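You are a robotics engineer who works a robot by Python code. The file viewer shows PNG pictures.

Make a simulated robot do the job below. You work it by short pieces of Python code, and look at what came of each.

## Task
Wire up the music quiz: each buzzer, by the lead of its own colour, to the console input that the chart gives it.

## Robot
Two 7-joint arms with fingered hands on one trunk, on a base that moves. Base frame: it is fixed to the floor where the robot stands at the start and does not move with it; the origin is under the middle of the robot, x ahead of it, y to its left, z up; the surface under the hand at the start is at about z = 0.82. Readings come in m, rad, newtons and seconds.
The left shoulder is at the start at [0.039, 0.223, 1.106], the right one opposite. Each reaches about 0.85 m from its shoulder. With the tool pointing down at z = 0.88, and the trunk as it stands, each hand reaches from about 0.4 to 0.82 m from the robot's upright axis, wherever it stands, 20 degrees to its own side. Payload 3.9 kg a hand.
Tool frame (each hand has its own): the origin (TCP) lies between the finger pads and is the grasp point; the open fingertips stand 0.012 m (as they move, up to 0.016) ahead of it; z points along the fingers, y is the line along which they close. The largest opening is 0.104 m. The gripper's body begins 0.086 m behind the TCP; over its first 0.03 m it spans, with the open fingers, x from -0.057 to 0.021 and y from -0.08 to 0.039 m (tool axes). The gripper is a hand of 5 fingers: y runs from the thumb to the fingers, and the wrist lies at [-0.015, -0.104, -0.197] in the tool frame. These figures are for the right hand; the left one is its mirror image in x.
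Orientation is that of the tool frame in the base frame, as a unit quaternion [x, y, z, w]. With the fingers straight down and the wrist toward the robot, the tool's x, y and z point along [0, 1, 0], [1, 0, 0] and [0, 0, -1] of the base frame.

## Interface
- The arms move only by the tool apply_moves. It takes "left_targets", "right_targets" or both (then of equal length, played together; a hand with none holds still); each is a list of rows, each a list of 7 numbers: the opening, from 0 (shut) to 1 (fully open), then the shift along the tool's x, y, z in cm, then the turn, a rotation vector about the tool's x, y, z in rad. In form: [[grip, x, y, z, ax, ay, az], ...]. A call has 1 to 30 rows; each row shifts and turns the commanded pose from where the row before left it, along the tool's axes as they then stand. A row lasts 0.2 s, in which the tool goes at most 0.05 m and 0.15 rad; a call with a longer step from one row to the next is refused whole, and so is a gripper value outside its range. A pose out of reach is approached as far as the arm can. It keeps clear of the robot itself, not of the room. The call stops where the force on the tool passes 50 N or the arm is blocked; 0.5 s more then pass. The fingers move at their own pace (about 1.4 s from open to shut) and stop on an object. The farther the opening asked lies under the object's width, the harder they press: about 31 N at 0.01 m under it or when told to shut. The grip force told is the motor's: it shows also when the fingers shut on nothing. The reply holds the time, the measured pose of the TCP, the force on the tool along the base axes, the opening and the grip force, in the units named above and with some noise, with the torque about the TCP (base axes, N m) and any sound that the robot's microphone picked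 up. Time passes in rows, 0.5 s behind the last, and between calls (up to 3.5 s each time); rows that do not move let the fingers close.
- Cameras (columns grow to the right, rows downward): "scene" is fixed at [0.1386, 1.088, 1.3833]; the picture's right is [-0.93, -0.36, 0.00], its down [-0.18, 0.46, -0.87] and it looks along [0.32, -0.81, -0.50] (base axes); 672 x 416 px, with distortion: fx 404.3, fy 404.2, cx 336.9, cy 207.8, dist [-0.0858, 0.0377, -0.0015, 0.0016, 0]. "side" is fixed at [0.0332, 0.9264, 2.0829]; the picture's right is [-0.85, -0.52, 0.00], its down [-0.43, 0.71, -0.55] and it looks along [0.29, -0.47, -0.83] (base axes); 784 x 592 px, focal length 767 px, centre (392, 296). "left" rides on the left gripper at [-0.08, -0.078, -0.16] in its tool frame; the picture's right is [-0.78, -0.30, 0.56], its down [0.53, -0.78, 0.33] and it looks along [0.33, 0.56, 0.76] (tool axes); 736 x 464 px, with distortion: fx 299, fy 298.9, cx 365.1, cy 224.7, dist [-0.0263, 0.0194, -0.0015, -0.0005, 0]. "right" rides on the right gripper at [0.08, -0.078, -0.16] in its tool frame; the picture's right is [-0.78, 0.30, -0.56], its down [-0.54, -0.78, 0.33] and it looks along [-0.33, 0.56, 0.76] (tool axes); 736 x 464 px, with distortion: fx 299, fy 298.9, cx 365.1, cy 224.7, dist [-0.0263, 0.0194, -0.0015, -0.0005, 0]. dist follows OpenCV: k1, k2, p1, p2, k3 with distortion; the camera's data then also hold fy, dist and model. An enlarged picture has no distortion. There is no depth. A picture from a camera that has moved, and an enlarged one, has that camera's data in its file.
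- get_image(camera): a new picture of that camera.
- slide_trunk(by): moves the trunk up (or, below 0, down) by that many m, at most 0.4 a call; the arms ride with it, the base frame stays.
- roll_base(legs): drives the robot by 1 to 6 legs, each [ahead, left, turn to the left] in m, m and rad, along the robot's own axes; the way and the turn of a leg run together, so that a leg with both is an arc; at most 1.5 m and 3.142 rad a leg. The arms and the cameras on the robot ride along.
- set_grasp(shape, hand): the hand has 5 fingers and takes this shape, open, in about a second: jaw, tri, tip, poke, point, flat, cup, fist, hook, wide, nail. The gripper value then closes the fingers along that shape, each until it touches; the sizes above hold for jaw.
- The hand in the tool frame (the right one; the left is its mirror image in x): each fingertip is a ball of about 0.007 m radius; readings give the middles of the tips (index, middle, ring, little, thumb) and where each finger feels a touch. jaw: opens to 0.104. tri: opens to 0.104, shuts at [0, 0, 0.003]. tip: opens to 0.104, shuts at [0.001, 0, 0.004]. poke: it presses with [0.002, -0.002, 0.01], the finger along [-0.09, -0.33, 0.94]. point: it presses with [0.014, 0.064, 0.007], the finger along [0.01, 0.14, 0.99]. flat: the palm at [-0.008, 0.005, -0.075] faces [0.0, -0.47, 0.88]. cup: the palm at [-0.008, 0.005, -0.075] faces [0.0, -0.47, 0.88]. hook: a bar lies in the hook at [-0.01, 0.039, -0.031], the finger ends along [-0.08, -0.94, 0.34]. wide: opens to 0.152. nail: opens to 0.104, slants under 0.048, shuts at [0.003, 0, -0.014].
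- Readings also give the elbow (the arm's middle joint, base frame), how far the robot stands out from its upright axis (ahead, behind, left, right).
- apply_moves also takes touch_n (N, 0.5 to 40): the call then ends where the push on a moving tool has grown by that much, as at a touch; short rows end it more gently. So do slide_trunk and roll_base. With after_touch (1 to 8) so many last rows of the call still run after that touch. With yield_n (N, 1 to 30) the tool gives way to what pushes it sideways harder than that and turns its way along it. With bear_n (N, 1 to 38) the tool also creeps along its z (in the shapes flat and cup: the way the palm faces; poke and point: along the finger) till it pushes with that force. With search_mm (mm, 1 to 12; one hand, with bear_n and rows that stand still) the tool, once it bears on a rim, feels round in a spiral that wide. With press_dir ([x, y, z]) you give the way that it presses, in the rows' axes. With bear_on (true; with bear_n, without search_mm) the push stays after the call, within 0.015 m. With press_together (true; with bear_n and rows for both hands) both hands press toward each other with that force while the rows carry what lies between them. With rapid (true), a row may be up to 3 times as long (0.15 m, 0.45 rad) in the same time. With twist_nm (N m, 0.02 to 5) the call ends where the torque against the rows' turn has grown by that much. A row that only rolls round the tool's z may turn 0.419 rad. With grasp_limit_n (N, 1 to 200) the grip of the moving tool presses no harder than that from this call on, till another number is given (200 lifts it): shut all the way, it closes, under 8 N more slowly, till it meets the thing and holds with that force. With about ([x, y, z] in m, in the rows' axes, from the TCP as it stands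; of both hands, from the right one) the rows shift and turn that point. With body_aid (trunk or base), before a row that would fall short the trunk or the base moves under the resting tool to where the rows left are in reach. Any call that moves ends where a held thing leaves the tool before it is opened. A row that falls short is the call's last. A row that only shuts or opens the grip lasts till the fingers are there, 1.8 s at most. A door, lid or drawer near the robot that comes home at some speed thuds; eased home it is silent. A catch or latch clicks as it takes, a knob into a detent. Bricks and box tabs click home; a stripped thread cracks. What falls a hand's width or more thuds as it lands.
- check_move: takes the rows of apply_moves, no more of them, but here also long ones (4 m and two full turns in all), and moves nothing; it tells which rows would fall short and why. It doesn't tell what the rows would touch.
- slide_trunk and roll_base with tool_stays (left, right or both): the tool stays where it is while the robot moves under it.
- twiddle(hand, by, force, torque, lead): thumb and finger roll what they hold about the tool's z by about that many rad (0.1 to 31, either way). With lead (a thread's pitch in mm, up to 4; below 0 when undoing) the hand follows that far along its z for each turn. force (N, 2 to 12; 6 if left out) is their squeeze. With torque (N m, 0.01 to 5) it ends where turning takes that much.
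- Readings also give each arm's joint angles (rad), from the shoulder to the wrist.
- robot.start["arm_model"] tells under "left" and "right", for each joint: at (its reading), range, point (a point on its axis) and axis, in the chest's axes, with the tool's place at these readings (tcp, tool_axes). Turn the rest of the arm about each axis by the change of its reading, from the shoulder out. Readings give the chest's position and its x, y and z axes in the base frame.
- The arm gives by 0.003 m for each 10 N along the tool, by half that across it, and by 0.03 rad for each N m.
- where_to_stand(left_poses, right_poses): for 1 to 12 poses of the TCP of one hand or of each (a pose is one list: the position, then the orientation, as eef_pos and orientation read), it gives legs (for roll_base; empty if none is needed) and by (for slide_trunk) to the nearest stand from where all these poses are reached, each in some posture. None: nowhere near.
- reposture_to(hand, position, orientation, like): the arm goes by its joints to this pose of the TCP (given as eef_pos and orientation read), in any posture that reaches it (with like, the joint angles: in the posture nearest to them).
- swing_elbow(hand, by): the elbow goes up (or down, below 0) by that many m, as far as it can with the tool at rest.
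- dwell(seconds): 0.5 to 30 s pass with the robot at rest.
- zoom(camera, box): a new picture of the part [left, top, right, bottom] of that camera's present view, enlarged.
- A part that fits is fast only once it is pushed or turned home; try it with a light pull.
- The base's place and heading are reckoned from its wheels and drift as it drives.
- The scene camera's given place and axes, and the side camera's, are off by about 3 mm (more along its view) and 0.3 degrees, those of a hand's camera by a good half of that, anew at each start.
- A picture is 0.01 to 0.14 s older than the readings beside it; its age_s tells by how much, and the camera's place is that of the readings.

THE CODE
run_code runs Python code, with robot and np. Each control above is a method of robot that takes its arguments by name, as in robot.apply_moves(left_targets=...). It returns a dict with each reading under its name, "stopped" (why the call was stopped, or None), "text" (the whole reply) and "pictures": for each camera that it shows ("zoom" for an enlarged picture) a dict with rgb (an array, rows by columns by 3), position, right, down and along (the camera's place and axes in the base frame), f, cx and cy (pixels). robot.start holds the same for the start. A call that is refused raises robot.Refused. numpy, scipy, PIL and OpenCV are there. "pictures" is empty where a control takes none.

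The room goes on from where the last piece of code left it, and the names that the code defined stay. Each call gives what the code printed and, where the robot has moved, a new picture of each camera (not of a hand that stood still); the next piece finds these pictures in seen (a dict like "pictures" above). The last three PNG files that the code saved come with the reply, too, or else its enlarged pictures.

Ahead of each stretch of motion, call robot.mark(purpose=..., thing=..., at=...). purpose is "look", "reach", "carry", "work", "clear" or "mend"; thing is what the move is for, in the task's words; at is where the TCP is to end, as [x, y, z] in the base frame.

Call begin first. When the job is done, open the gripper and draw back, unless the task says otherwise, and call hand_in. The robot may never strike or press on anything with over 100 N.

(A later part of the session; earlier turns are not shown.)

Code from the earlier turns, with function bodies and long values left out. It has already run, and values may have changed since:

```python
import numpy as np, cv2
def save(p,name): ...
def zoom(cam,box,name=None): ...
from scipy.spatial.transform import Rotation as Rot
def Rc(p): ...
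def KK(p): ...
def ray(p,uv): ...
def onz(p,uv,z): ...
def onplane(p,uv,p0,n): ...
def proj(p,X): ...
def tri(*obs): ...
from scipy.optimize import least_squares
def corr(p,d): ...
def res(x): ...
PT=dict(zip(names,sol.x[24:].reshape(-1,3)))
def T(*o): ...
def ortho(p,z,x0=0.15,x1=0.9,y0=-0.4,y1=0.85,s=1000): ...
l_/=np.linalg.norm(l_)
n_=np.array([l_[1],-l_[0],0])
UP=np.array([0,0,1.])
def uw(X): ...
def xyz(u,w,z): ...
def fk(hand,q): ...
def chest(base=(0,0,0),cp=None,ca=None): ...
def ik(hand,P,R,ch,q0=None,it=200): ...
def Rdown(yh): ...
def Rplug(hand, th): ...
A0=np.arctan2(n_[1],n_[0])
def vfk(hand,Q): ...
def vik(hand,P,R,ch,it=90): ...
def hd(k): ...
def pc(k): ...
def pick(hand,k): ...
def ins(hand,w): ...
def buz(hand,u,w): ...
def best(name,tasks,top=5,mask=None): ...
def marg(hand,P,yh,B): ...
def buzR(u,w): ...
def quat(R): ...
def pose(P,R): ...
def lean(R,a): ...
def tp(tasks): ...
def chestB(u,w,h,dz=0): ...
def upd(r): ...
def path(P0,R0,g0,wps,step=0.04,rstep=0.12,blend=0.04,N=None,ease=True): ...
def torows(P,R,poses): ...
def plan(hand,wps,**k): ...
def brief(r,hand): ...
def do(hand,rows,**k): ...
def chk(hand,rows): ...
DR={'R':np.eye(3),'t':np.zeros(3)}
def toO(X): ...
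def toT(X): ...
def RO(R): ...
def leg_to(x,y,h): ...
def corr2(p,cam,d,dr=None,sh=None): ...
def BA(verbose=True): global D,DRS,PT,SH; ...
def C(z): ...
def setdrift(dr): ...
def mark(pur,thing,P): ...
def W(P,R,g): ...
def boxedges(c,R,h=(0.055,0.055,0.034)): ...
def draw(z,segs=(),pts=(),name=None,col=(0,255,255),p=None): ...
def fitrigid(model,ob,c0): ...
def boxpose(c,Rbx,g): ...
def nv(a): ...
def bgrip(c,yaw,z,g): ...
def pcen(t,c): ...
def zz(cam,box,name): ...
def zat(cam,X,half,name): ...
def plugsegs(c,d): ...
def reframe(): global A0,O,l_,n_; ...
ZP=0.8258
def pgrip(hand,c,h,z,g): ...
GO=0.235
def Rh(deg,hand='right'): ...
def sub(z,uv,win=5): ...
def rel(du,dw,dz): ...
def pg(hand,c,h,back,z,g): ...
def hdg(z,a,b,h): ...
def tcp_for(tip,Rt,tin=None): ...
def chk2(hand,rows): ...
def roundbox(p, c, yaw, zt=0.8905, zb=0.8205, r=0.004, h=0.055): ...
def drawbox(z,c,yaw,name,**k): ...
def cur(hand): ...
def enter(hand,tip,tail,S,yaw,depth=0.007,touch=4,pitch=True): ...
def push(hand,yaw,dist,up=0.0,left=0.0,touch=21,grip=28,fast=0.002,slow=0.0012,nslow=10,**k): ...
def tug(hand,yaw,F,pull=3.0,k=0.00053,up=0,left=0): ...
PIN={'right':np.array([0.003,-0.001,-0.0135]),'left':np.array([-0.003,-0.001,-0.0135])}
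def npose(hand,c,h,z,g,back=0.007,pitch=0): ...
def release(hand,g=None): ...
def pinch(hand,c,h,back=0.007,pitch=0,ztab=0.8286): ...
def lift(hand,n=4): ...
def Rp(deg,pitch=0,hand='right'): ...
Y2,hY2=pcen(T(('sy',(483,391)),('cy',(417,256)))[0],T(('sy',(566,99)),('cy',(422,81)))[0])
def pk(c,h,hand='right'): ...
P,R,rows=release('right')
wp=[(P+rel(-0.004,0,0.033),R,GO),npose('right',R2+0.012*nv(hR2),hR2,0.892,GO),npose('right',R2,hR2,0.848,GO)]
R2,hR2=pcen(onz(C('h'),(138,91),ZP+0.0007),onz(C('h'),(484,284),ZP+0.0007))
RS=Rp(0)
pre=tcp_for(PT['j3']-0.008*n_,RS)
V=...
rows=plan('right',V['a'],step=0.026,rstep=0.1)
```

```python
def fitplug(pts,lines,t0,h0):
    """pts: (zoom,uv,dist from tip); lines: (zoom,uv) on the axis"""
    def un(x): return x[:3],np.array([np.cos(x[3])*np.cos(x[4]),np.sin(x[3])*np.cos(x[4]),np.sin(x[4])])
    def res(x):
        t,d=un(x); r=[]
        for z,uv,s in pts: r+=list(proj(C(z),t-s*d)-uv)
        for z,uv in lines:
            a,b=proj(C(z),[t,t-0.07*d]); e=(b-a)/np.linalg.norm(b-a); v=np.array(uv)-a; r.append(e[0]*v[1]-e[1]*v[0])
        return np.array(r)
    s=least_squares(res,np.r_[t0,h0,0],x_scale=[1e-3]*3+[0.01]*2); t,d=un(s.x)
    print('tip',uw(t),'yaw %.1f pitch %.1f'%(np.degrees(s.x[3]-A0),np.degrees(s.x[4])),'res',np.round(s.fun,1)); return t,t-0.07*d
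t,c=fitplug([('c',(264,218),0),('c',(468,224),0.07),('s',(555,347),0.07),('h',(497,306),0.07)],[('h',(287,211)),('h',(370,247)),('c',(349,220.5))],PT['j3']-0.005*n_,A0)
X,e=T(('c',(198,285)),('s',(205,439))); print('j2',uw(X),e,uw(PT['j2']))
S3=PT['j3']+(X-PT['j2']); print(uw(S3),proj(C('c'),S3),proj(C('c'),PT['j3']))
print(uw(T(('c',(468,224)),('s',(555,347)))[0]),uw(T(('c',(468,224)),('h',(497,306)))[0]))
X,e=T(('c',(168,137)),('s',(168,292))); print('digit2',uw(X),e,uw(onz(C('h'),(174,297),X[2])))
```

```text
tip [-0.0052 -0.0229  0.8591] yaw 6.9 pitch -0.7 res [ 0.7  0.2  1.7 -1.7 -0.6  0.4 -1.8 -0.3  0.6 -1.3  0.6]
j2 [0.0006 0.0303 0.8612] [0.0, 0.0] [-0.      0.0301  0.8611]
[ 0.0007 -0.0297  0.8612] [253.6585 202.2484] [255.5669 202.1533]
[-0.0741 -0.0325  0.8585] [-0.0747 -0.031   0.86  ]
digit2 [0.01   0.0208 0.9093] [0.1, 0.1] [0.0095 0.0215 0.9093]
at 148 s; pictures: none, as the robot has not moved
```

```python
def enter(hand,tip,tail,S,yaw,depth=0.008,touch=4,pitch=True,frac=1.0):
    P,R=cur(hand); a=nv(yaw); d=(tip-tail)/np.linalg.norm(tip-tail)
    rv=DR['R']@np.cross(d,a)*frac
    if not pitch: rv[:2]=0
    gap=(S-tip)@a; lat=(S-tip)-gap*a; arm=P-toO(tip); ps=[]
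    print('gap %.1f lat'%(gap*1e3),np.round(np.c_[n_,l_,UP].T@lat*1e3,1),'turn',np.degrees(rv))
    g=max(gap-0.004,0); adv=[0.1*g,0.35*g,0.7*g,g]; fr=[0.4,0.85,1,1]
    k=int(np.ceil((gap+depth-adv[-1])/0.0025)); adv+=list(np.linspace(adv[-1],gap+depth,k+1)[1:]); fr+=[1]*k
    for s_,f in zip(adv,fr):
        Q=Rot.from_rotvec(rv*f).as_matrix(); ps.append((toO(tip+f*lat+s_*a)+Q@arm,Q@R,0))
    r=do(hand,torows(P,R,ps),touch_n=touch); print(r[hand+'_fingertips'],r.get(hand+'_touch')); return r
off=-0.0006*l_-0.0003*UP
mark('work','red lead plug into input 3',toO(xyz(-0.025,-0.031,0.848)))
r=enter('right',t+off,c+off,S3,A0,frac=0.8,pitch=False)
zat('scene',S3-0.03*n_,25,'c')
```

```text
gap 5.9 lat [ 0.  -6.2  2.4] turn [ 0.      0.     -5.5432]
right t 150.1 stop None pos [0.6112 0.1996 0.8487] uwz [-0.0478 -0.0327  0.8487] F [-1.8, -0.3, 0.4] Tq [0.03, -0.02, 0.01] w 0.0068 gf 11.1 q [1.431, 1.248, -1.452, 1.511, -2.121, 1.888, -0.878]
   > right joints allow a turn about the tool's z of: [4.189, -1.92]
[[0.0045, 0.0096, -0.0125], [-0.0083, -0.0021, -0.0581], [-0.026, -0.005, -0.0663], [-0.0374, -0.0067, -0.0705], [0.0016, -0.0126, -0.0162]] [[0.0028, 0.0049, -0.0125], None, None, None, [0.0034, -0.0081, -0.0139]]
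at 150 s; pictures: scene, right, side, 381_zoom.png
```

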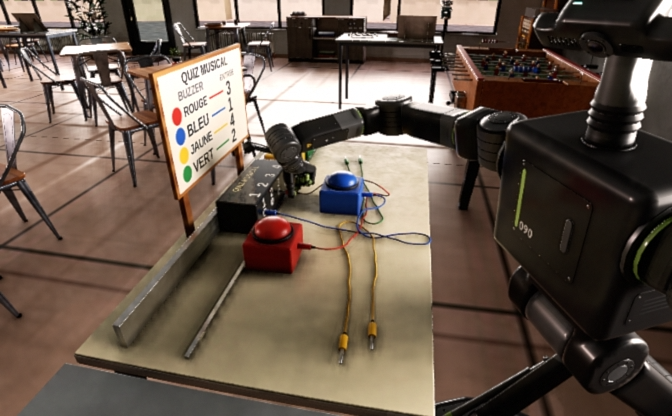

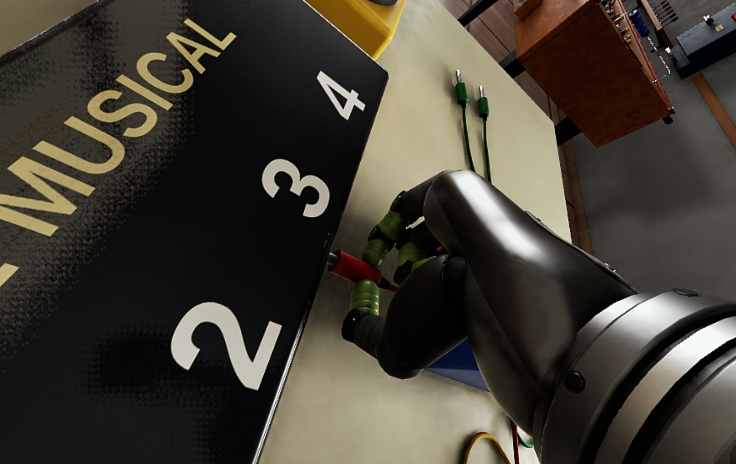

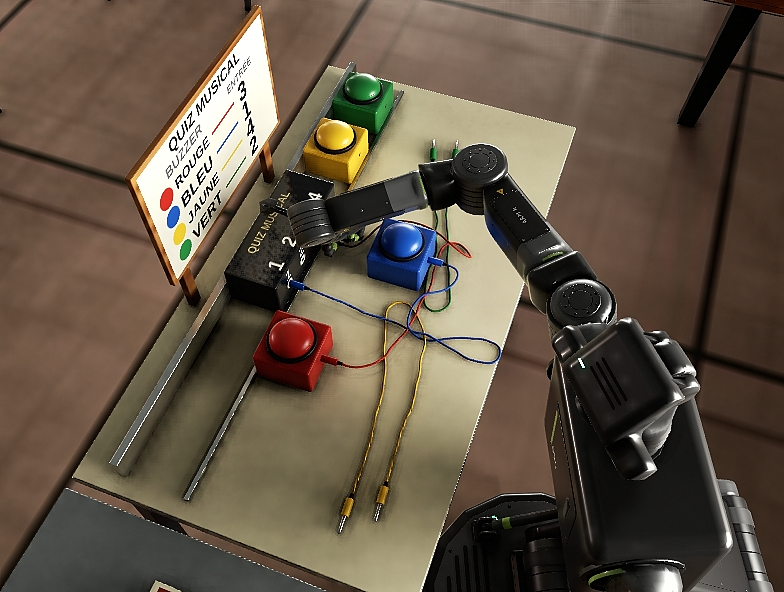

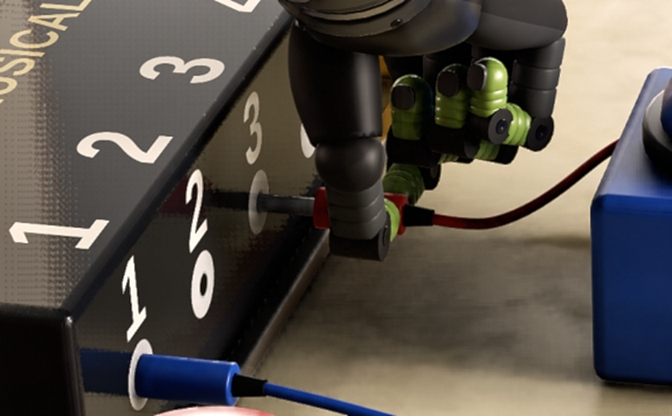

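```python
def push(hand,yaw,dist,up=0.0,left=0.0,turn=0.0,touch=22,grip=31,fast=0.002,slow=0.0012,nslow=10,**k):
    P,R=cur(hand); a=DR['R']@nv(yaw); s_=np.cross(UP,a); d1=max(dist-slow*nslow,0); n1=int(np.ceil(d1/fast))
    ss=list(np.linspace(0,d1,n1+1)[1:])+list(np.linspace(d1,dist,nslow+1)[1:]); pin=R@PIN[hand]; ps=[]
    for s in ss:
        Q=Rot.from_euler('z',np.radians(turn)*min(1,s/0.016)).as_matrix()
        ps.append((P+pin-Q@pin+s*a+(UP*up+s_*left)*min(1,s/0.008),Q@R,0))
    if touch: k['touch_n']=touch
    r=do(hand,torows(P,R,ps),grasp_limit_n=grip,**k); print(r[hand+'_fingertips'],r.get(hand+'_touch')); 
    F=DR['R'].T@np.array(r[hand+'_wrist_force']); print('F uwz',np.round([F@n_,F@l_,F[2]],1)); return r
r=push('right',A0,0.032,up=0.0012,left=0.0015,turn=2.5)
zat('scene',S3-0.03*n_,25,'c')
```

```text
right t 154.7 stop None pos [0.6353 0.2069 0.851 ] uwz [-0.0227 -0.0304  0.851 ] F [-18.6, -2.2, 1.2] Tq [0.05, -0.25, -0.14] w 0.0049 gf 31.1 q [1.445, 1.178, -1.456, 1.388, -2.159, 1.857, -0.965]
   > right joints allow a turn about the tool's z of: [1.222, -1.745]
   > heard: snap
[[0.0029, 0.0103, -0.0132], [-0.0076, -0.0029, -0.0588], [-0.0251, -0.0045, -0.0641], [-0.0368, -0.0065, -0.071], [-0.0003, -0.0125, -0.0161]] [[0.003, 0.0055, -0.0116], None, None, None, [-0.0013, -0.0075, -0.0128]]
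F uwz [-18.7   1.6   1.2]
at 155 s; pictures: scene, right, side, 386_zoom.png
```

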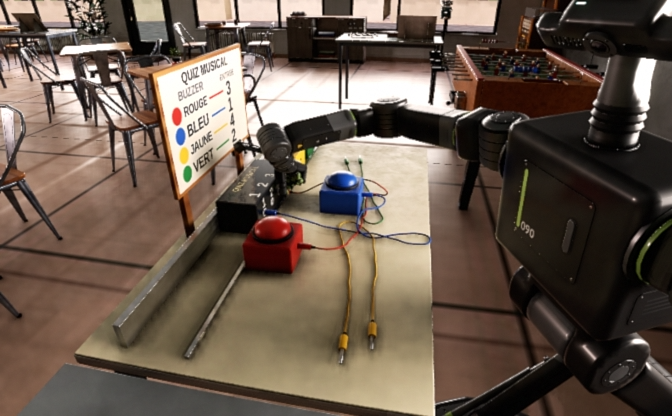

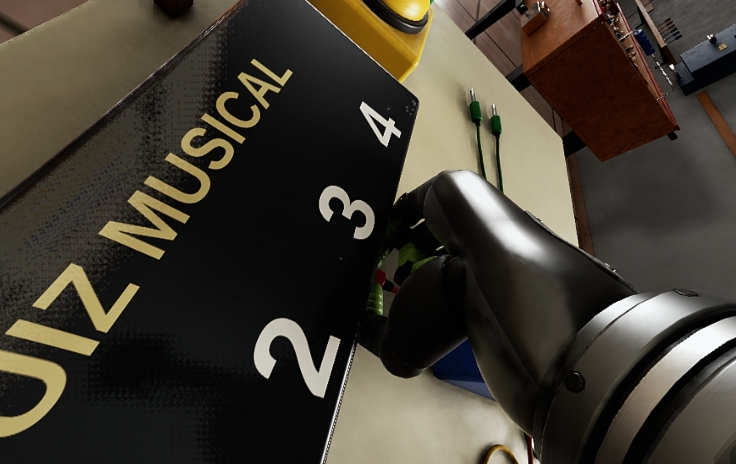

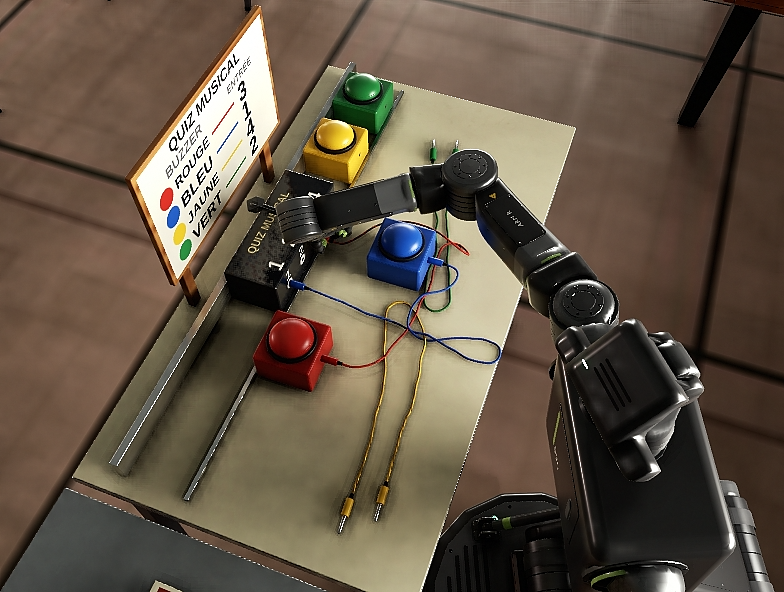

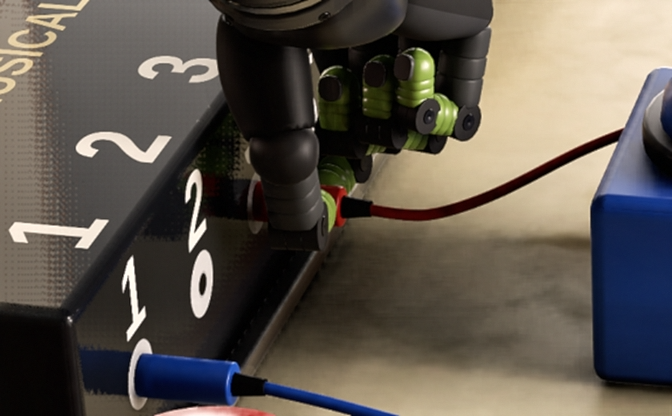

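```python
r=tug('right',A0,18.7,pull=4.5,k=0.00057,up=0.001,left=0.0005)
for u in(-0.026,-0.012):
    rows=plan('right',[W(xyz(-0.1,-0.05,0.93),Rp(0),0),W(xyz(-0.1,-0.272,0.87),Rp(0),0),W(xyz(u,-0.272,0.848),Rp(0),0)])
    print(robot.check_move(right_targets=rows)['text'].split('\n')[0])
zat('scene',S3-0.03*n_,25,'c')
```

```text
right t 156.2 stop None pos [0.6318 0.2068 0.85  ] uwz [-0.0261 -0.0298  0.85  ] F [8.0, 0.2, -0.1] Tq [0.01, 0.04, 0.01] w 0.0045 gf 31.0 q [1.442, 1.204, -1.45, 1.435, -2.154, 1.861, -0.949]
   > right joints allow a turn about the tool's z of: [1.396, -1.745]
pull 7.876249300011449
every row is in reach
every row is in reach
at 156 s; pictures: scene, left, side, 395_zoom.png
```

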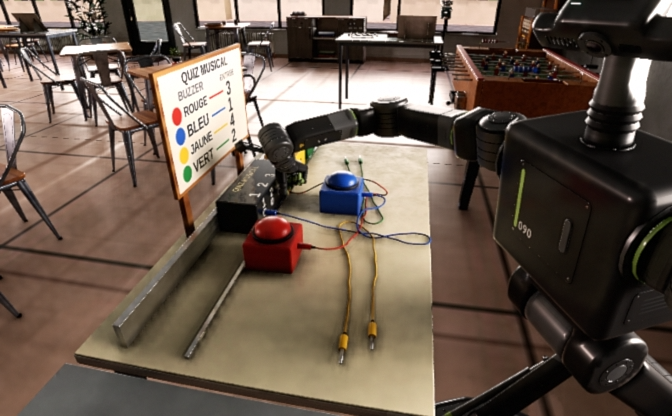

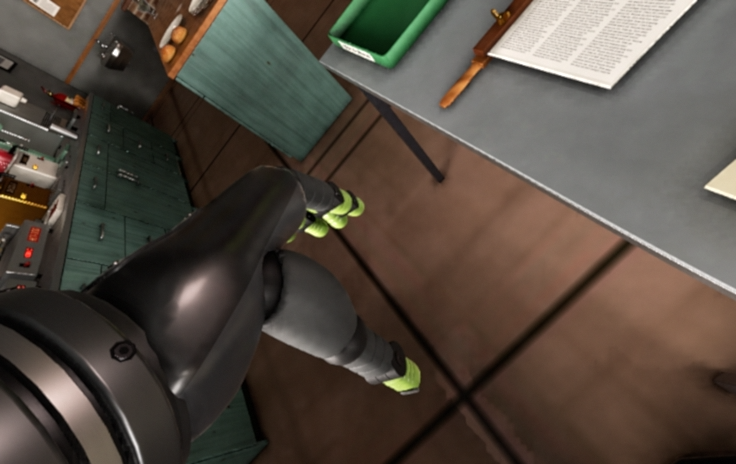

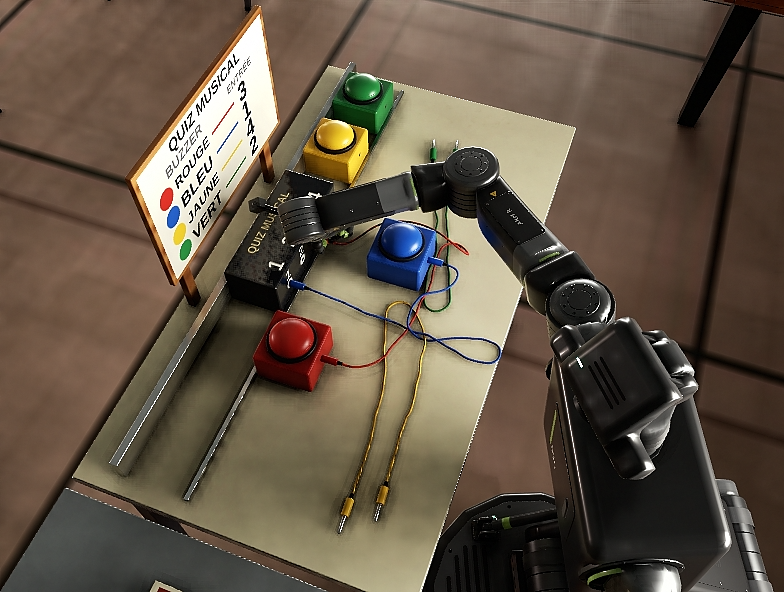

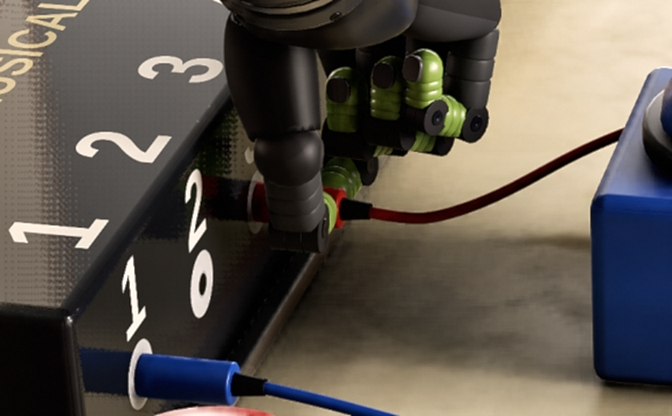

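```python
P,R,rows=release('right')
wp=[(P+rel(-0.003,0,0.04),R,GO),W(xyz(-0.10,0.05,0.94),Rh(15),GO),W(xyz(-0.22,0.27,0.93),Rh(60),GO),npose('right',Y2,hY2,0.89,GO,0.008),npose('right',Y2,hY2,0.848,GO,0.008)]
rows+=torows(P,R,path(P,R,GO,wp,step=0.04,rstep=0.12,blend=0.04))
if chk2('right',rows):
    mark('reach','yellow lead plug',npose('right',Y2,hY2,0.8286,GO,0.008)[0])
    r=do('right',rows); zat('right',Y2,60,'h'); zat('scene',xyz(-0.05,-0.03,0.86),35,'c')
```

```text
21 every row is in reach
right t 163.5 stop None pos [0.2623 0.5632 0.8321] uwz [-0.3163  0.3938  0.8321] F [0.8, -0.3, 0.2] Tq [-0.02, 0.01, -0.01] w 0.024 gf 0.1 q [1.827, 0.305, -2.047, 2.393, -2.201, 1.667, -0.677]
   > right joints allow a turn about the tool's z of: [4.538, -1.571]
at 164 s; pictures: scene, right, side, 401_zoom.png, 403_zoom.png
```

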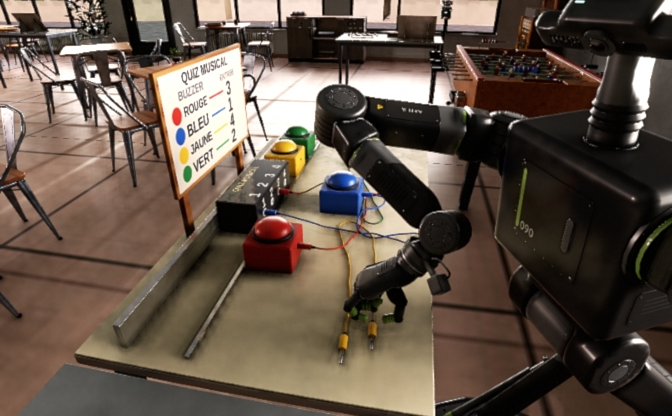

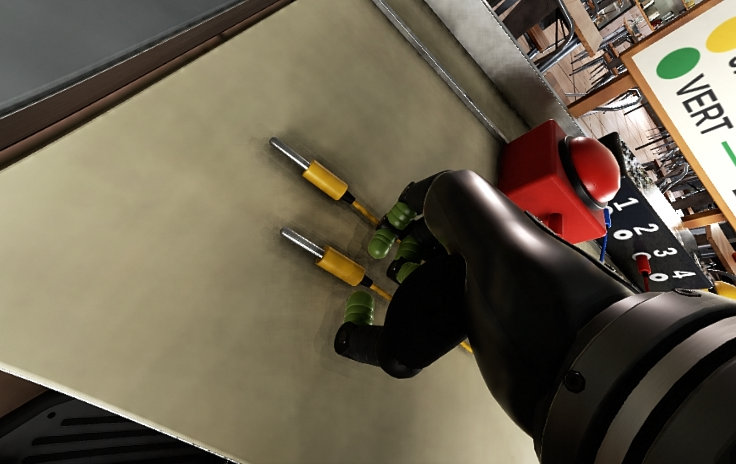

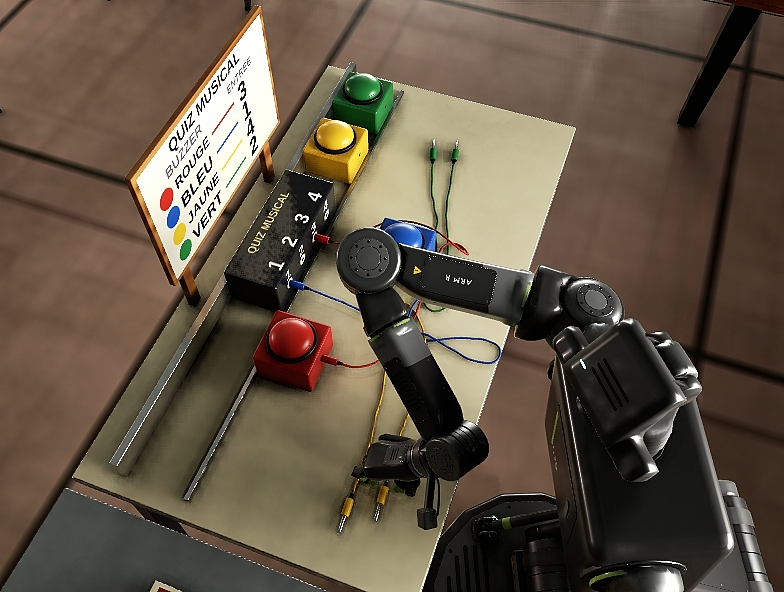

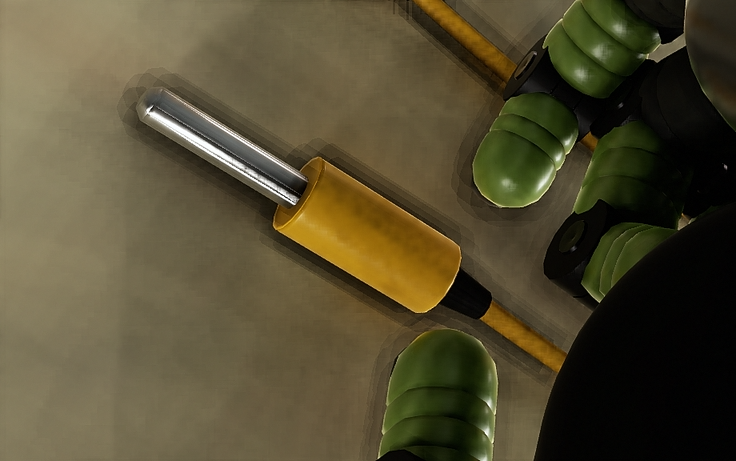

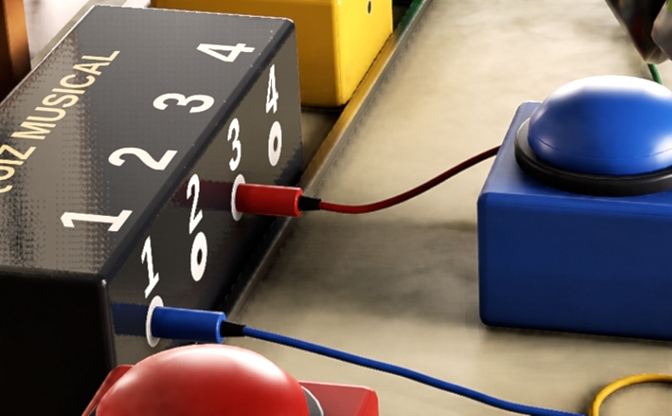

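```python
Y2,hY2=pcen(onz(C('h'),(144,102),ZP+0.0007),onz(C('h'),(486,309),ZP+0.0007)); print(uw(Y2),np.degrees(hY2-A0))
r=pinch('right',Y2,hY2,back=0.008)
mark('carry','yellow lead plug to input 4',toO(xyz(-0.026,-0.09,0.848)))
r=lift('right',3)
zat('right',Y2+[0,0,0.024],60,'h')
S4=PT['j4']+(S3-PT['j3']); RS=Rp(0); pre=tcp_for(S4-0.010*n_,RS); print(uw(pre))
V={'a':[W(xyz(-0.28,0.37,0.90),Rp(88),0),W(xyz(-0.235,0.15,0.94),Rp(50),0),W(xyz(-0.25,-0.02,0.945),Rp(25),0),W(xyz(-0.235,-0.17,0.925),Rp(8),0),W(xyz(-0.09,-0.18,0.895),Rp(0),0),W(pre+[0,0,0.015]-0.025*l_-0.002*n_,RS,0),W(pre,RS,0)]}
rows=plan('right',V['a'],step=0.034,rstep=0.11); chk2('right',rows)
```

```text
[-0.3134  0.4071  0.8265] 95.19420926073667
right t 164.4 stop None pos [0.269  0.5686 0.8195] uwz [-0.3086  0.3977  0.8195] F [-0.7, 0.2, 0.1] Tq [-0.01, -0.01, 0.02] w 0.024 gf 0.1 q [1.805, 0.309, -2.079, 2.363, -2.251, 1.637, -0.691]
   > right joints allow a turn about the tool's z of: [4.538, -1.571]
right t 166.8 stop None pos [0.2689 0.568  0.8156] uwz [-0.3088  0.3971  0.8156] F [1.0, 0.3, 4.0] Tq [0.02, 0.03, 0.01] w 0.0088 gf 5.0 q [1.794, 0.307, -2.089, 2.361, -2.269, 1.637, -0.684]
   > right joints allow a turn about the tool's z of: [4.538, -1.571]
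[[0.0039, 0.0093, -0.0141], [-0.0085, -0.004, -0.0546], [-0.0254, -0.0069, -0.0623], [-0.0362, -0.0074, -0.0679], [0.0031, -0.0131, -0.0157]] [[0.0038, 0.0053, -0.0134], None, None, None, [0.0028, -0.0087, -0.0138]]
right t 167.8 stop None pos [0.2672 0.5678 0.839 ] uwz [-0.3105  0.3973  0.839 ] F [-0.4, 0.5, -0.4] Tq [-0.03, -0.02, 0.04] w 0.0085 gf 5.5 q [1.843, 0.323, -2.035, 2.386, -2.196, 1.649, -0.709]
   > right joints allow a turn about the tool's z of: [4.538, -1.571]
[[0.0039, 0.0093, -0.0141], [-0.0082, -0.0028, -0.057], [-0.0249, -0.0064, -0.0644], [-0.036, -0.0057, -0.0683], [0.002, -0.0127, -0.0154]] [[0.0037, 0.0051, -0.0111], None, None, None, [0.0027, -0.0078, -0.0129]]
[-0.0653 -0.091   0.8476]
28 right hand would fall short: (row 6: joint 4 at its end (1 is at the shoulder); short by 0.029 m and 0.087 rad; another posture of the arm reaches the
at 168 s; pictures: scene, right, side, 411_zoom.png
```

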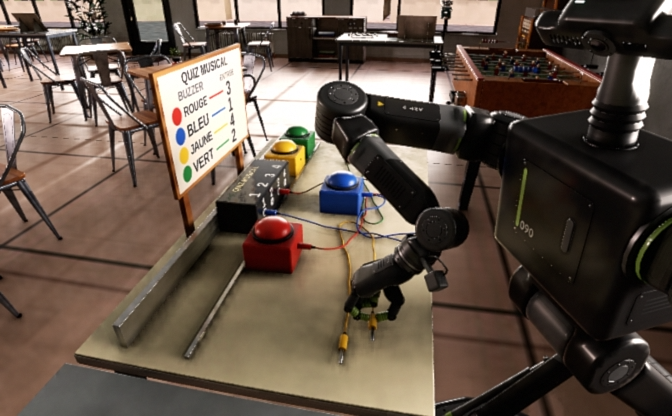

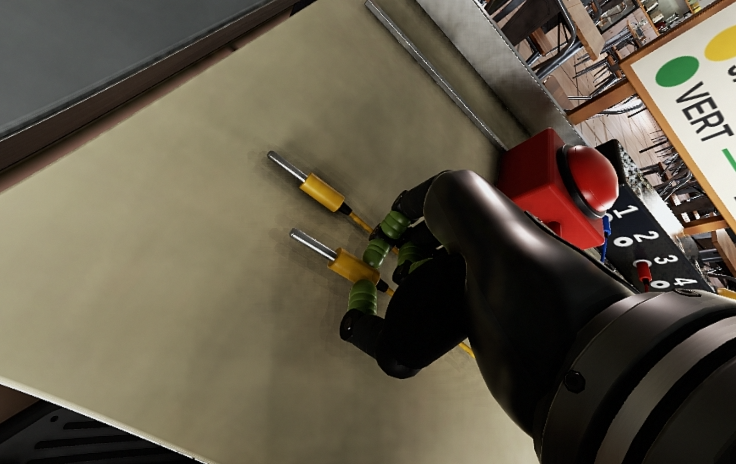

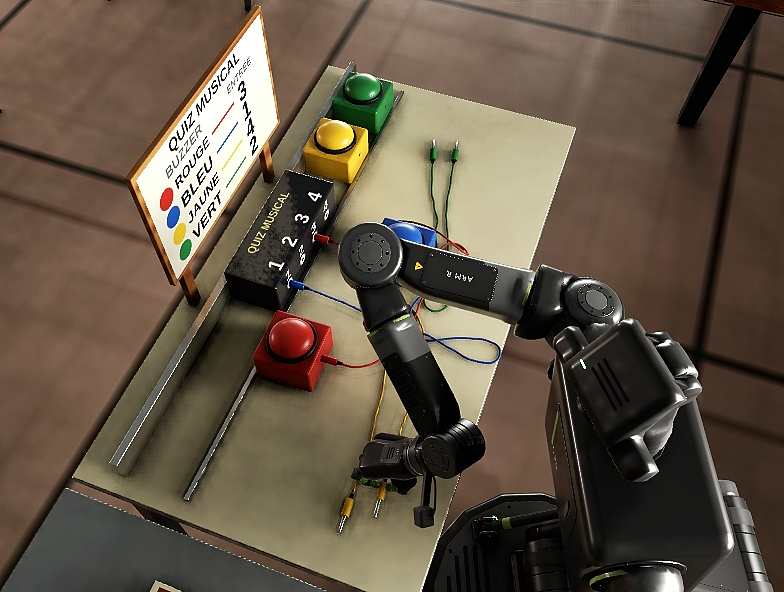

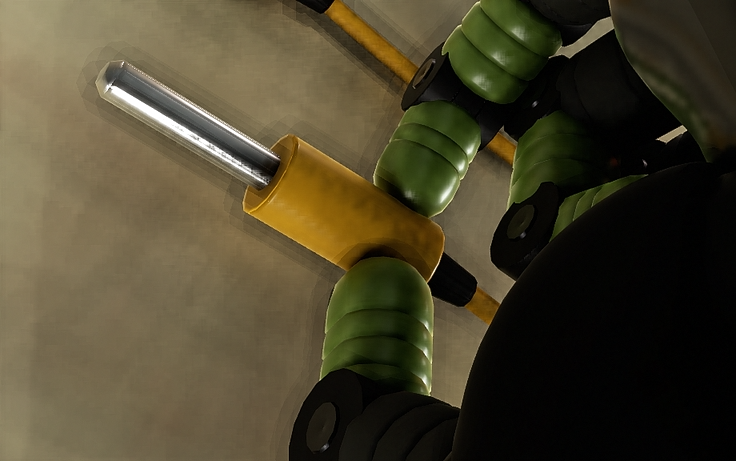

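```python
tail_=[W(xyz(-0.09,-0.18,0.895),Rp(0),0),W(pre+[0,0,0.015]-0.025*l_-0.002*n_,RS,0),W(pre,RS,0)]
V={'a':[W(xyz(-0.26,0.39,0.88),Rp(88),0),W(xyz(-0.20,0.26,0.905),Rp(55),0),W(xyz(-0.205,0.1,0.91),Rp(30),0),W(xyz(-0.255,-0.02,0.90),Rp(25),0),W(xyz(-0.255,-0.17,0.90),Rp(12),0)]+tail_,
'b':[W(xyz(-0.26,0.39,0.88),Rp(88),0),W(xyz(-0.20,0.26,0.905),Rp(55),0),W(xyz(-0.19,0.1,0.92),Rp(30),0),W(xyz(-0.225,-0.02,0.93),Rp(25),0),W(xyz(-0.24,-0.17,0.915),Rp(12),0)]+tail_,
'c':[W(xyz(-0.26,0.39,0.88),Rp(88),0),W(xyz(-0.20,0.26,0.895),Rp(55),0),W(xyz(-0.215,0.1,0.89),Rp(35),0),W(xyz(-0.27,-0.02,0.885),Rp(30),0),W(xyz(-0.27,-0.18,0.885),Rp(12),0)]+tail_}
for k,wp in V.items():
    print(k,end=' '); chk2('right',plan('right',wp,step=0.036,rstep=0.11))
```

```text
a 29 every row is in reach
b 29 right hand would fall short: (row 15: joint 3, 6 at its end (1 is at the shoulder); short by 0.02 m and 0.017 rad; another posture of the arm reaches 
c 30 right hand would fall short: (row 14: joint 4 at its end (1 is at the shoulder); short by 0.013 m and 0.017 rad; another posture of the arm reaches th
at 168 s; pictures: scene, side
```

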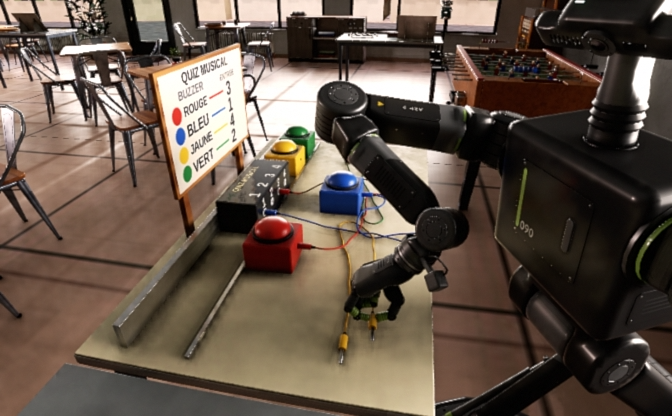

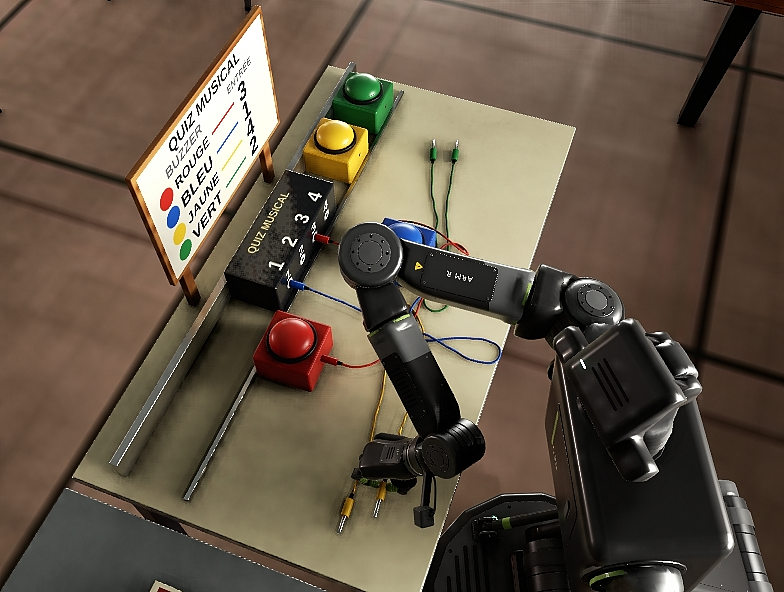

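```python
DOMES={'blue':(-0.177,-0.058),'red':(-0.068,0.22),'yel':(0.055,-0.272),'grn':(0.055,-0.432)}
HP=np.array([[0.056,-0.001,-0.0105],[0.04,-0.001,-0.0105],[0.026,0,-0.006],[0.003,0,-0.005],[0.012,-0.045,-0.005],[-0.008,-0.045,-0.005],[0.012,0.04,-0.015],[0.017,0.058,-0.03],[0.024,0.05,-0.07],[0.02,-0.066,-0.05],[-0.035,0.015,-0.032],[-0.052,0.01,-0.04],[-0.058,0.03,-0.07],[-0.014,0,-0.009]])
def height(u,w):
    h=0.82
    for k,(a,b) in DOMES.items():
        r=np.hypot(u-a,w-b)
        if abs(u-a)<0.058 and abs(w-b)<0.058: h=max(h,0.89)
        if r<0.05: h=max(h,0.899)
        if r<0.042: h=max(h,0.899+0.029*np.sqrt(1-(r/0.042)**2))
    if -0.001<u<0.11 and abs(w)<0.143: h=0.911
    return h
def clear(hand,wp,held=True,**k):
    P,R=cur(hand); ps=path(P,R,0,wp,step=0.008,rstep=0.0245,**k); m=(9,None)
    H=HP*([1,1,1] if hand=='right' else [-1,1,1]); H=H if held else H[3:]
    for p,r,g in ps:
        for i,h in enumerate(H):
            q=uw(toT(p+r@h)); hh=height(q[0],q[1])
            if hh>0.83 and q[2]-hh<m[0]: m=(round(q[2]-hh,4),i,np.round(q,3))
    print('clearance',m)
V={'a':[W(xyz(-0.26,0.39,0.88),Rp(88),0),W(xyz(-0.205,0.26,0.905),Rp(55),0),W(xyz(-0.21,0.1,0.912),Rp(30),0),W(xyz(-0.26,-0.01,0.912),Rp(30),0),W(xyz(-0.262,-0.175,0.908),Rp(18),0)]+tail_,
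'b':[W(xyz(-0.26,0.39,0.88),Rp(88),0),W(xyz(-0.205,0.26,0.905),Rp(55),0),W(xyz(-0.21,0.1,0.912),Rp(35),0),W(xyz(-0.255,-0.01,0.915),Rp(38),0),W(xyz(-0.255,-0.175,0.912),Rp(25),0)]+tail_,
'c':[W(xyz(-0.26,0.39,0.88),Rp(88),0),W(xyz(-0.205,0.26,0.905),Rp(55),0),W(xyz(-0.205,0.1,0.91),Rp(30),0),W(xyz(-0.262,-0.02,0.905),Rp(25),0),W(xyz(-0.268,-0.175,0.905),Rp(15),0)]+tail_}
for k,wp in V.items():
    print(k,end=' '); rows=plan('right',wp,step=0.037,rstep=0.115); chk2('right',rows[:30]); clear('right',wp)
```

```text
a 29 right hand would fall short: (row 14: joint 3, 4, 6 at its end (1 is at the shoulder); short by 0.013 m and 0.0 rad; another posture of the arm reache
clearance (np.float64(0.0044), 0, array([-0.21 , -0.063,  0.921]))
b 29 right hand would fall short: (row 14: joint 4, 6 at its end (1 is at the shoulder); short by 0.013 m and 0.0 rad; another posture of the arm reaches t
clearance (np.float64(0.0054), 0, array([-0.208, -0.059,  0.924]))
c 29 right hand would fall short: (row 14: joint 3, 4, 6 at its end (1 is at the shoulder); short by 0.012 m and 0.0 rad; another posture of the arm reache
clearance (np.float64(0.001), 0, array([-0.212, -0.056,  0.916]))
at 168 s; pictures: scene, side
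```

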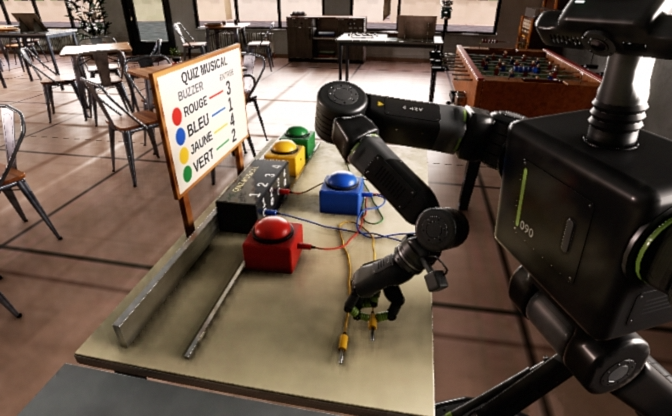

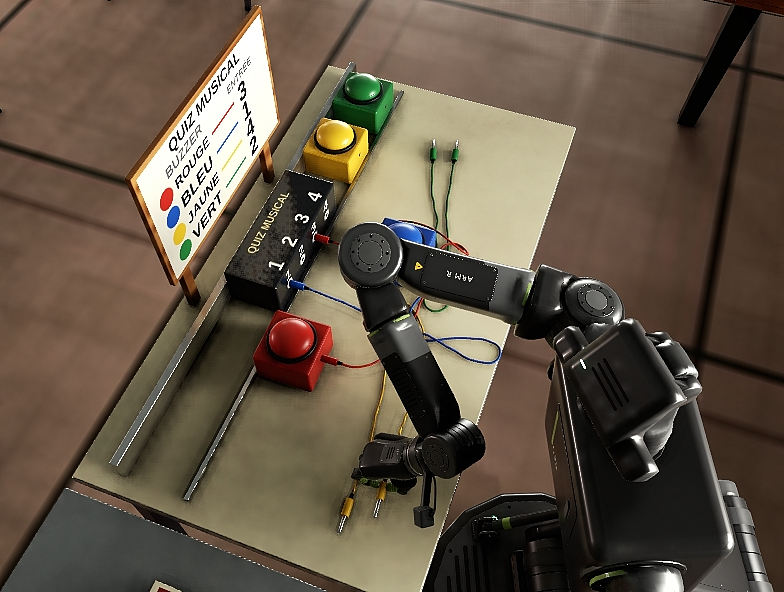

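```python
head_=[W(xyz(-0.26,0.39,0.88),Rp(88),0),W(xyz(-0.2,0.26,0.905),Rp(55),0)]
V={'a':head_+[W(xyz(-0.215,0.02,0.91),Rp(28),0),W(xyz(-0.268,-0.075,0.917),Rp(28),0),W(xyz(-0.25,-0.185,0.912),Rp(14),0)]+tail_,
'b':head_+[W(xyz(-0.215,0.02,0.91),Rp(28,-6),0),W(xyz(-0.255,-0.07,0.915),Rp(28,-10),0),W(xyz(-0.245,-0.185,0.912),Rp(14,-6),0)]+tail_,
'c':head_+[W(xyz(-0.21,0.02,0.915),Rp(20,-8),0),W(xyz(-0.245,-0.07,0.92),Rp(18,-12),0),W(xyz(-0.24,-0.185,0.912),Rp(10,-6),0)]+tail_}
for k,wp in V.items():
    print(k,end=' '); rows=plan('right',wp,step=0.037,rstep=0.115); chk2('right',rows[:30]); clear('right',wp)
```

```text
a 29 every row is in reach
clearance (np.float64(0.0091), 6, array([-0.202, -0.038,  0.927]))
b 29 every row is in reach
clearance (np.float64(0.0083), 6, array([-0.203, -0.046,  0.928]))
c 28 every row is in reach
clearance (np.float64(0.0119), 6, array([-0.199, -0.044,  0.933]))
at 168 s; pictures: scene, side
```

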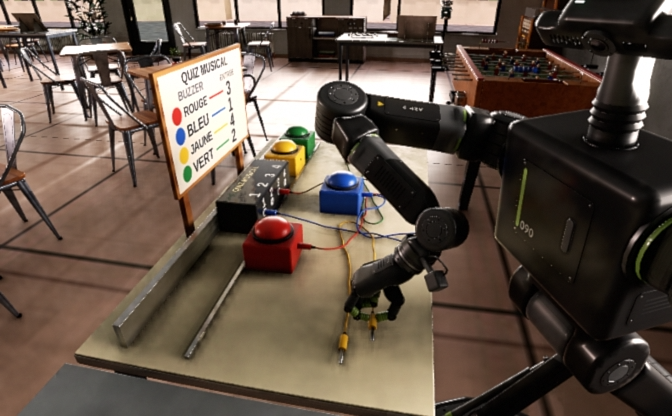

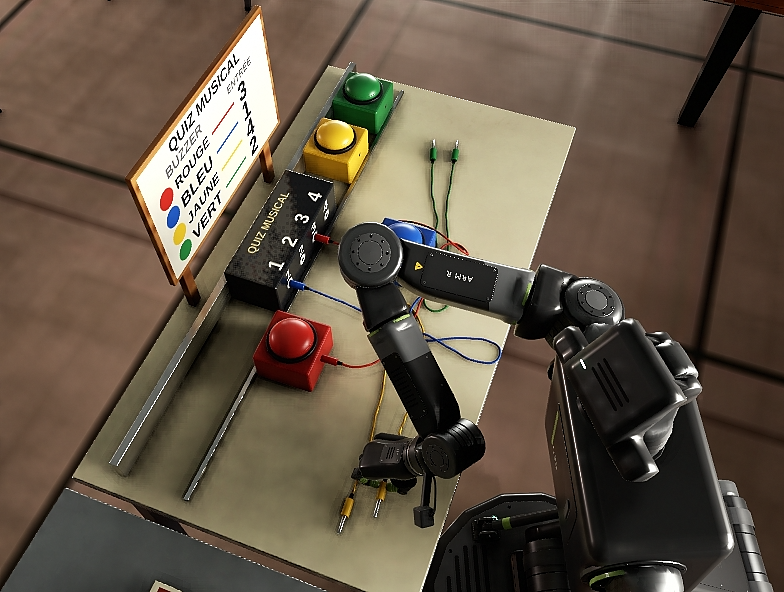

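```python
wp=head_+[W(xyz(-0.208,0.02,0.92),Rp(20,-8),0),W(xyz(-0.243,-0.07,0.925),Rp(18,-12),0),W(xyz(-0.235,-0.18,0.912),Rp(10,-6),0),W(xyz(-0.13,-0.185,0.895),Rp(2),0)]
rows=plan('right',wp,step=0.031,rstep=0.1); clear('right',wp)
if chk2('right',rows):
    r=do('right',rows,grasp_limit_n=13); print(r['right_fingertips'],r.get('right_touch'))
    zat('scene',xyz(-0.22,0.02,0.85),75,'c')
```

```text
clearance (np.float64(0.016), 6, array([-0.2  , -0.05 ,  0.939]))
28 every row is in reach
right t 173.8 stop None pos [0.563  0.0325 0.8975] uwz [-0.1286 -0.1866  0.8975] F [-0.3, -0.3, -0.4] Tq [0.01, 0.02, 0.04] w 0.0067 gf 13.3 q [1.691, 1.73, -1.639, 1.71, -2.197, 1.731, -1.271]
   > right joints allow a turn about the tool's z of: [0.698, -1.396]
[[0.0042, 0.0091, -0.0133], [-0.008, -0.0031, -0.0573], [-0.0249, -0.0033, -0.0654], [-0.0368, -0.0053, -0.0705], [0.002, -0.0127, -0.0154]] [[0.0022, 0.0047, -0.0108], None, None, None, [0.0024, -0.0079, -0.0119]]
at 174 s; pictures: scene, right, side, 447_zoom.png
```

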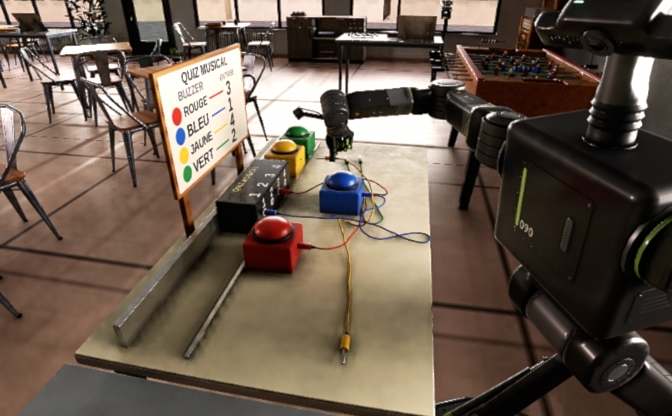

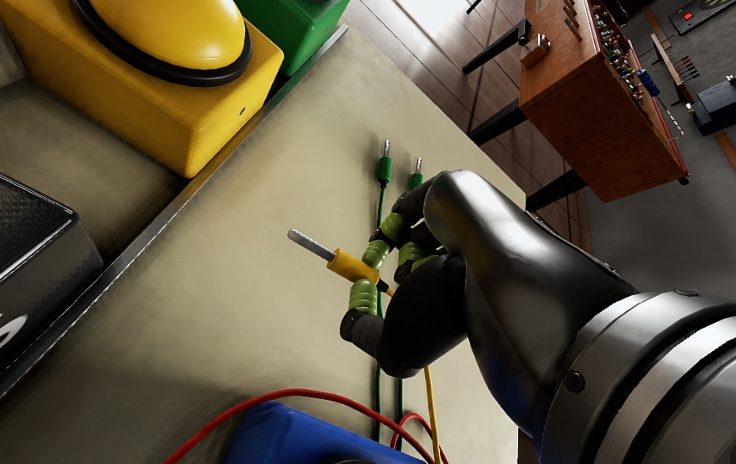

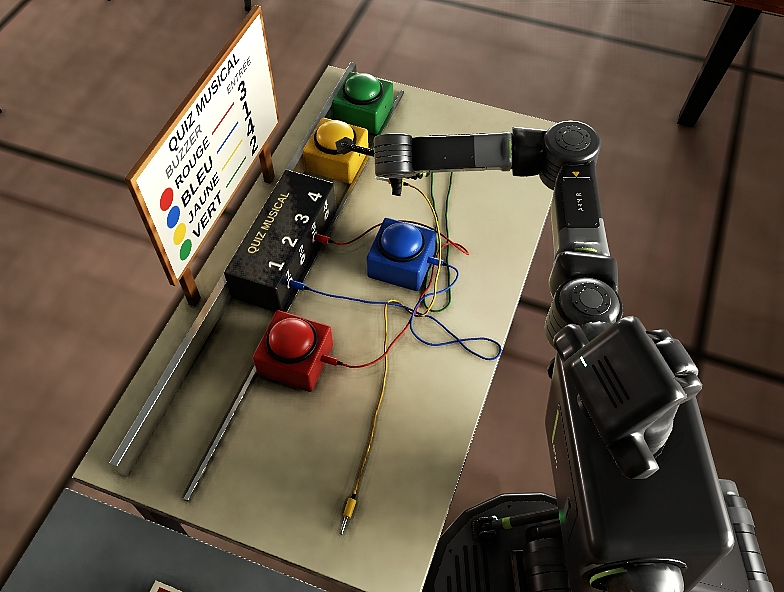

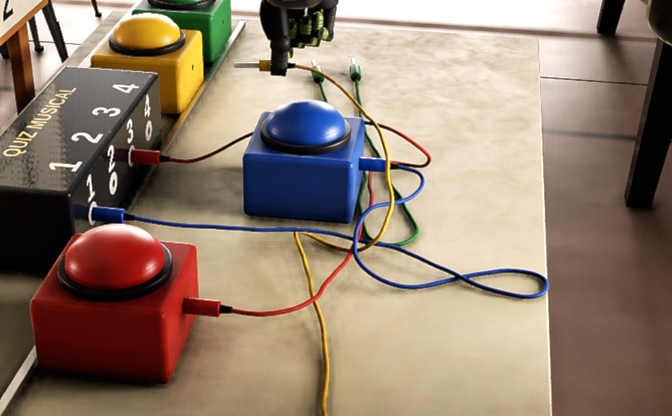

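```python
zat('side',xyz(-0.23,0.06,0.83),45,'s'); zat('scene',xyz(-0.23,0.06,0.83),30,'c')
```

```text
at 174 s; pictures: 450_zoom.png, 452_zoom.png
```

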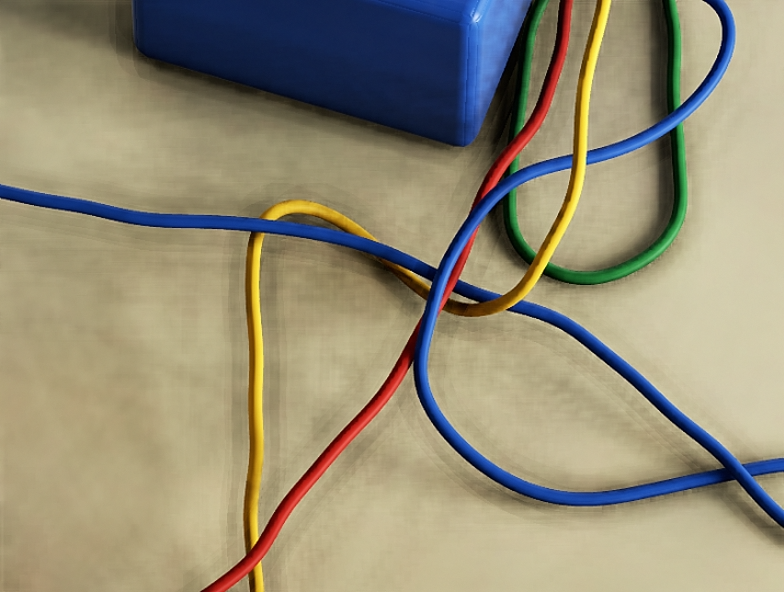

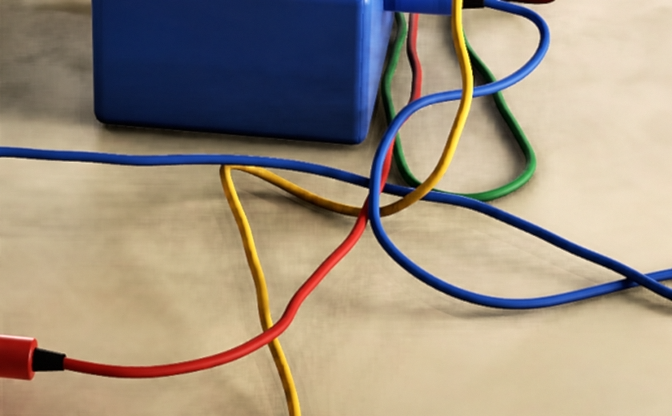

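```python
wp=[W(xyz(-0.078,-0.165,0.885),Rp(0),0),W(pre+[0,0,0.012]-0.02*l_-0.002*n_,RS,0),W(pre,RS,0)]
rows=plan('right',wp,step=0.02,rstep=0.1); clear('right',wp)
if chk2('right',rows):
    r=do('right',rows); print(r['right_fingertips'],r.get('right_touch'))
    X=S4-0.03*n_; zat('right',X,105,'h'); zat('scene',X,25,'c'); zat('side',X,40,'s')
```

```text
clearance (9, None)
9 every row is in reach
right t 176.7 stop None pos [0.6063 0.1378 0.8467] uwz [-0.065  -0.0922  0.8467] F [0.2, -1.1, -0.2] Tq [-0.03, 0.02, 0.02] w 0.0066 gf 12.7 q [1.644, 1.401, -1.756, 1.566, -2.119, 1.719, -1.0]
   > right joints allow a turn about the tool's z of: [4.363, -1.745]
[[0.0045, 0.0101, -0.0126], [-0.008, -0.0031, -0.0573], [-0.0237, -0.004, -0.066], [-0.0368, -0.0053, -0.0705], [0.0014, -0.0129, -0.0149]] [[0.0004, 0.0053, -0.0105], None, None, None, [0.0033, -0.0081, -0.0122]]
at 177 s; pictures: scene, right, side, 458_zoom.png, 460_zoom.png, 462_zoom.png
```

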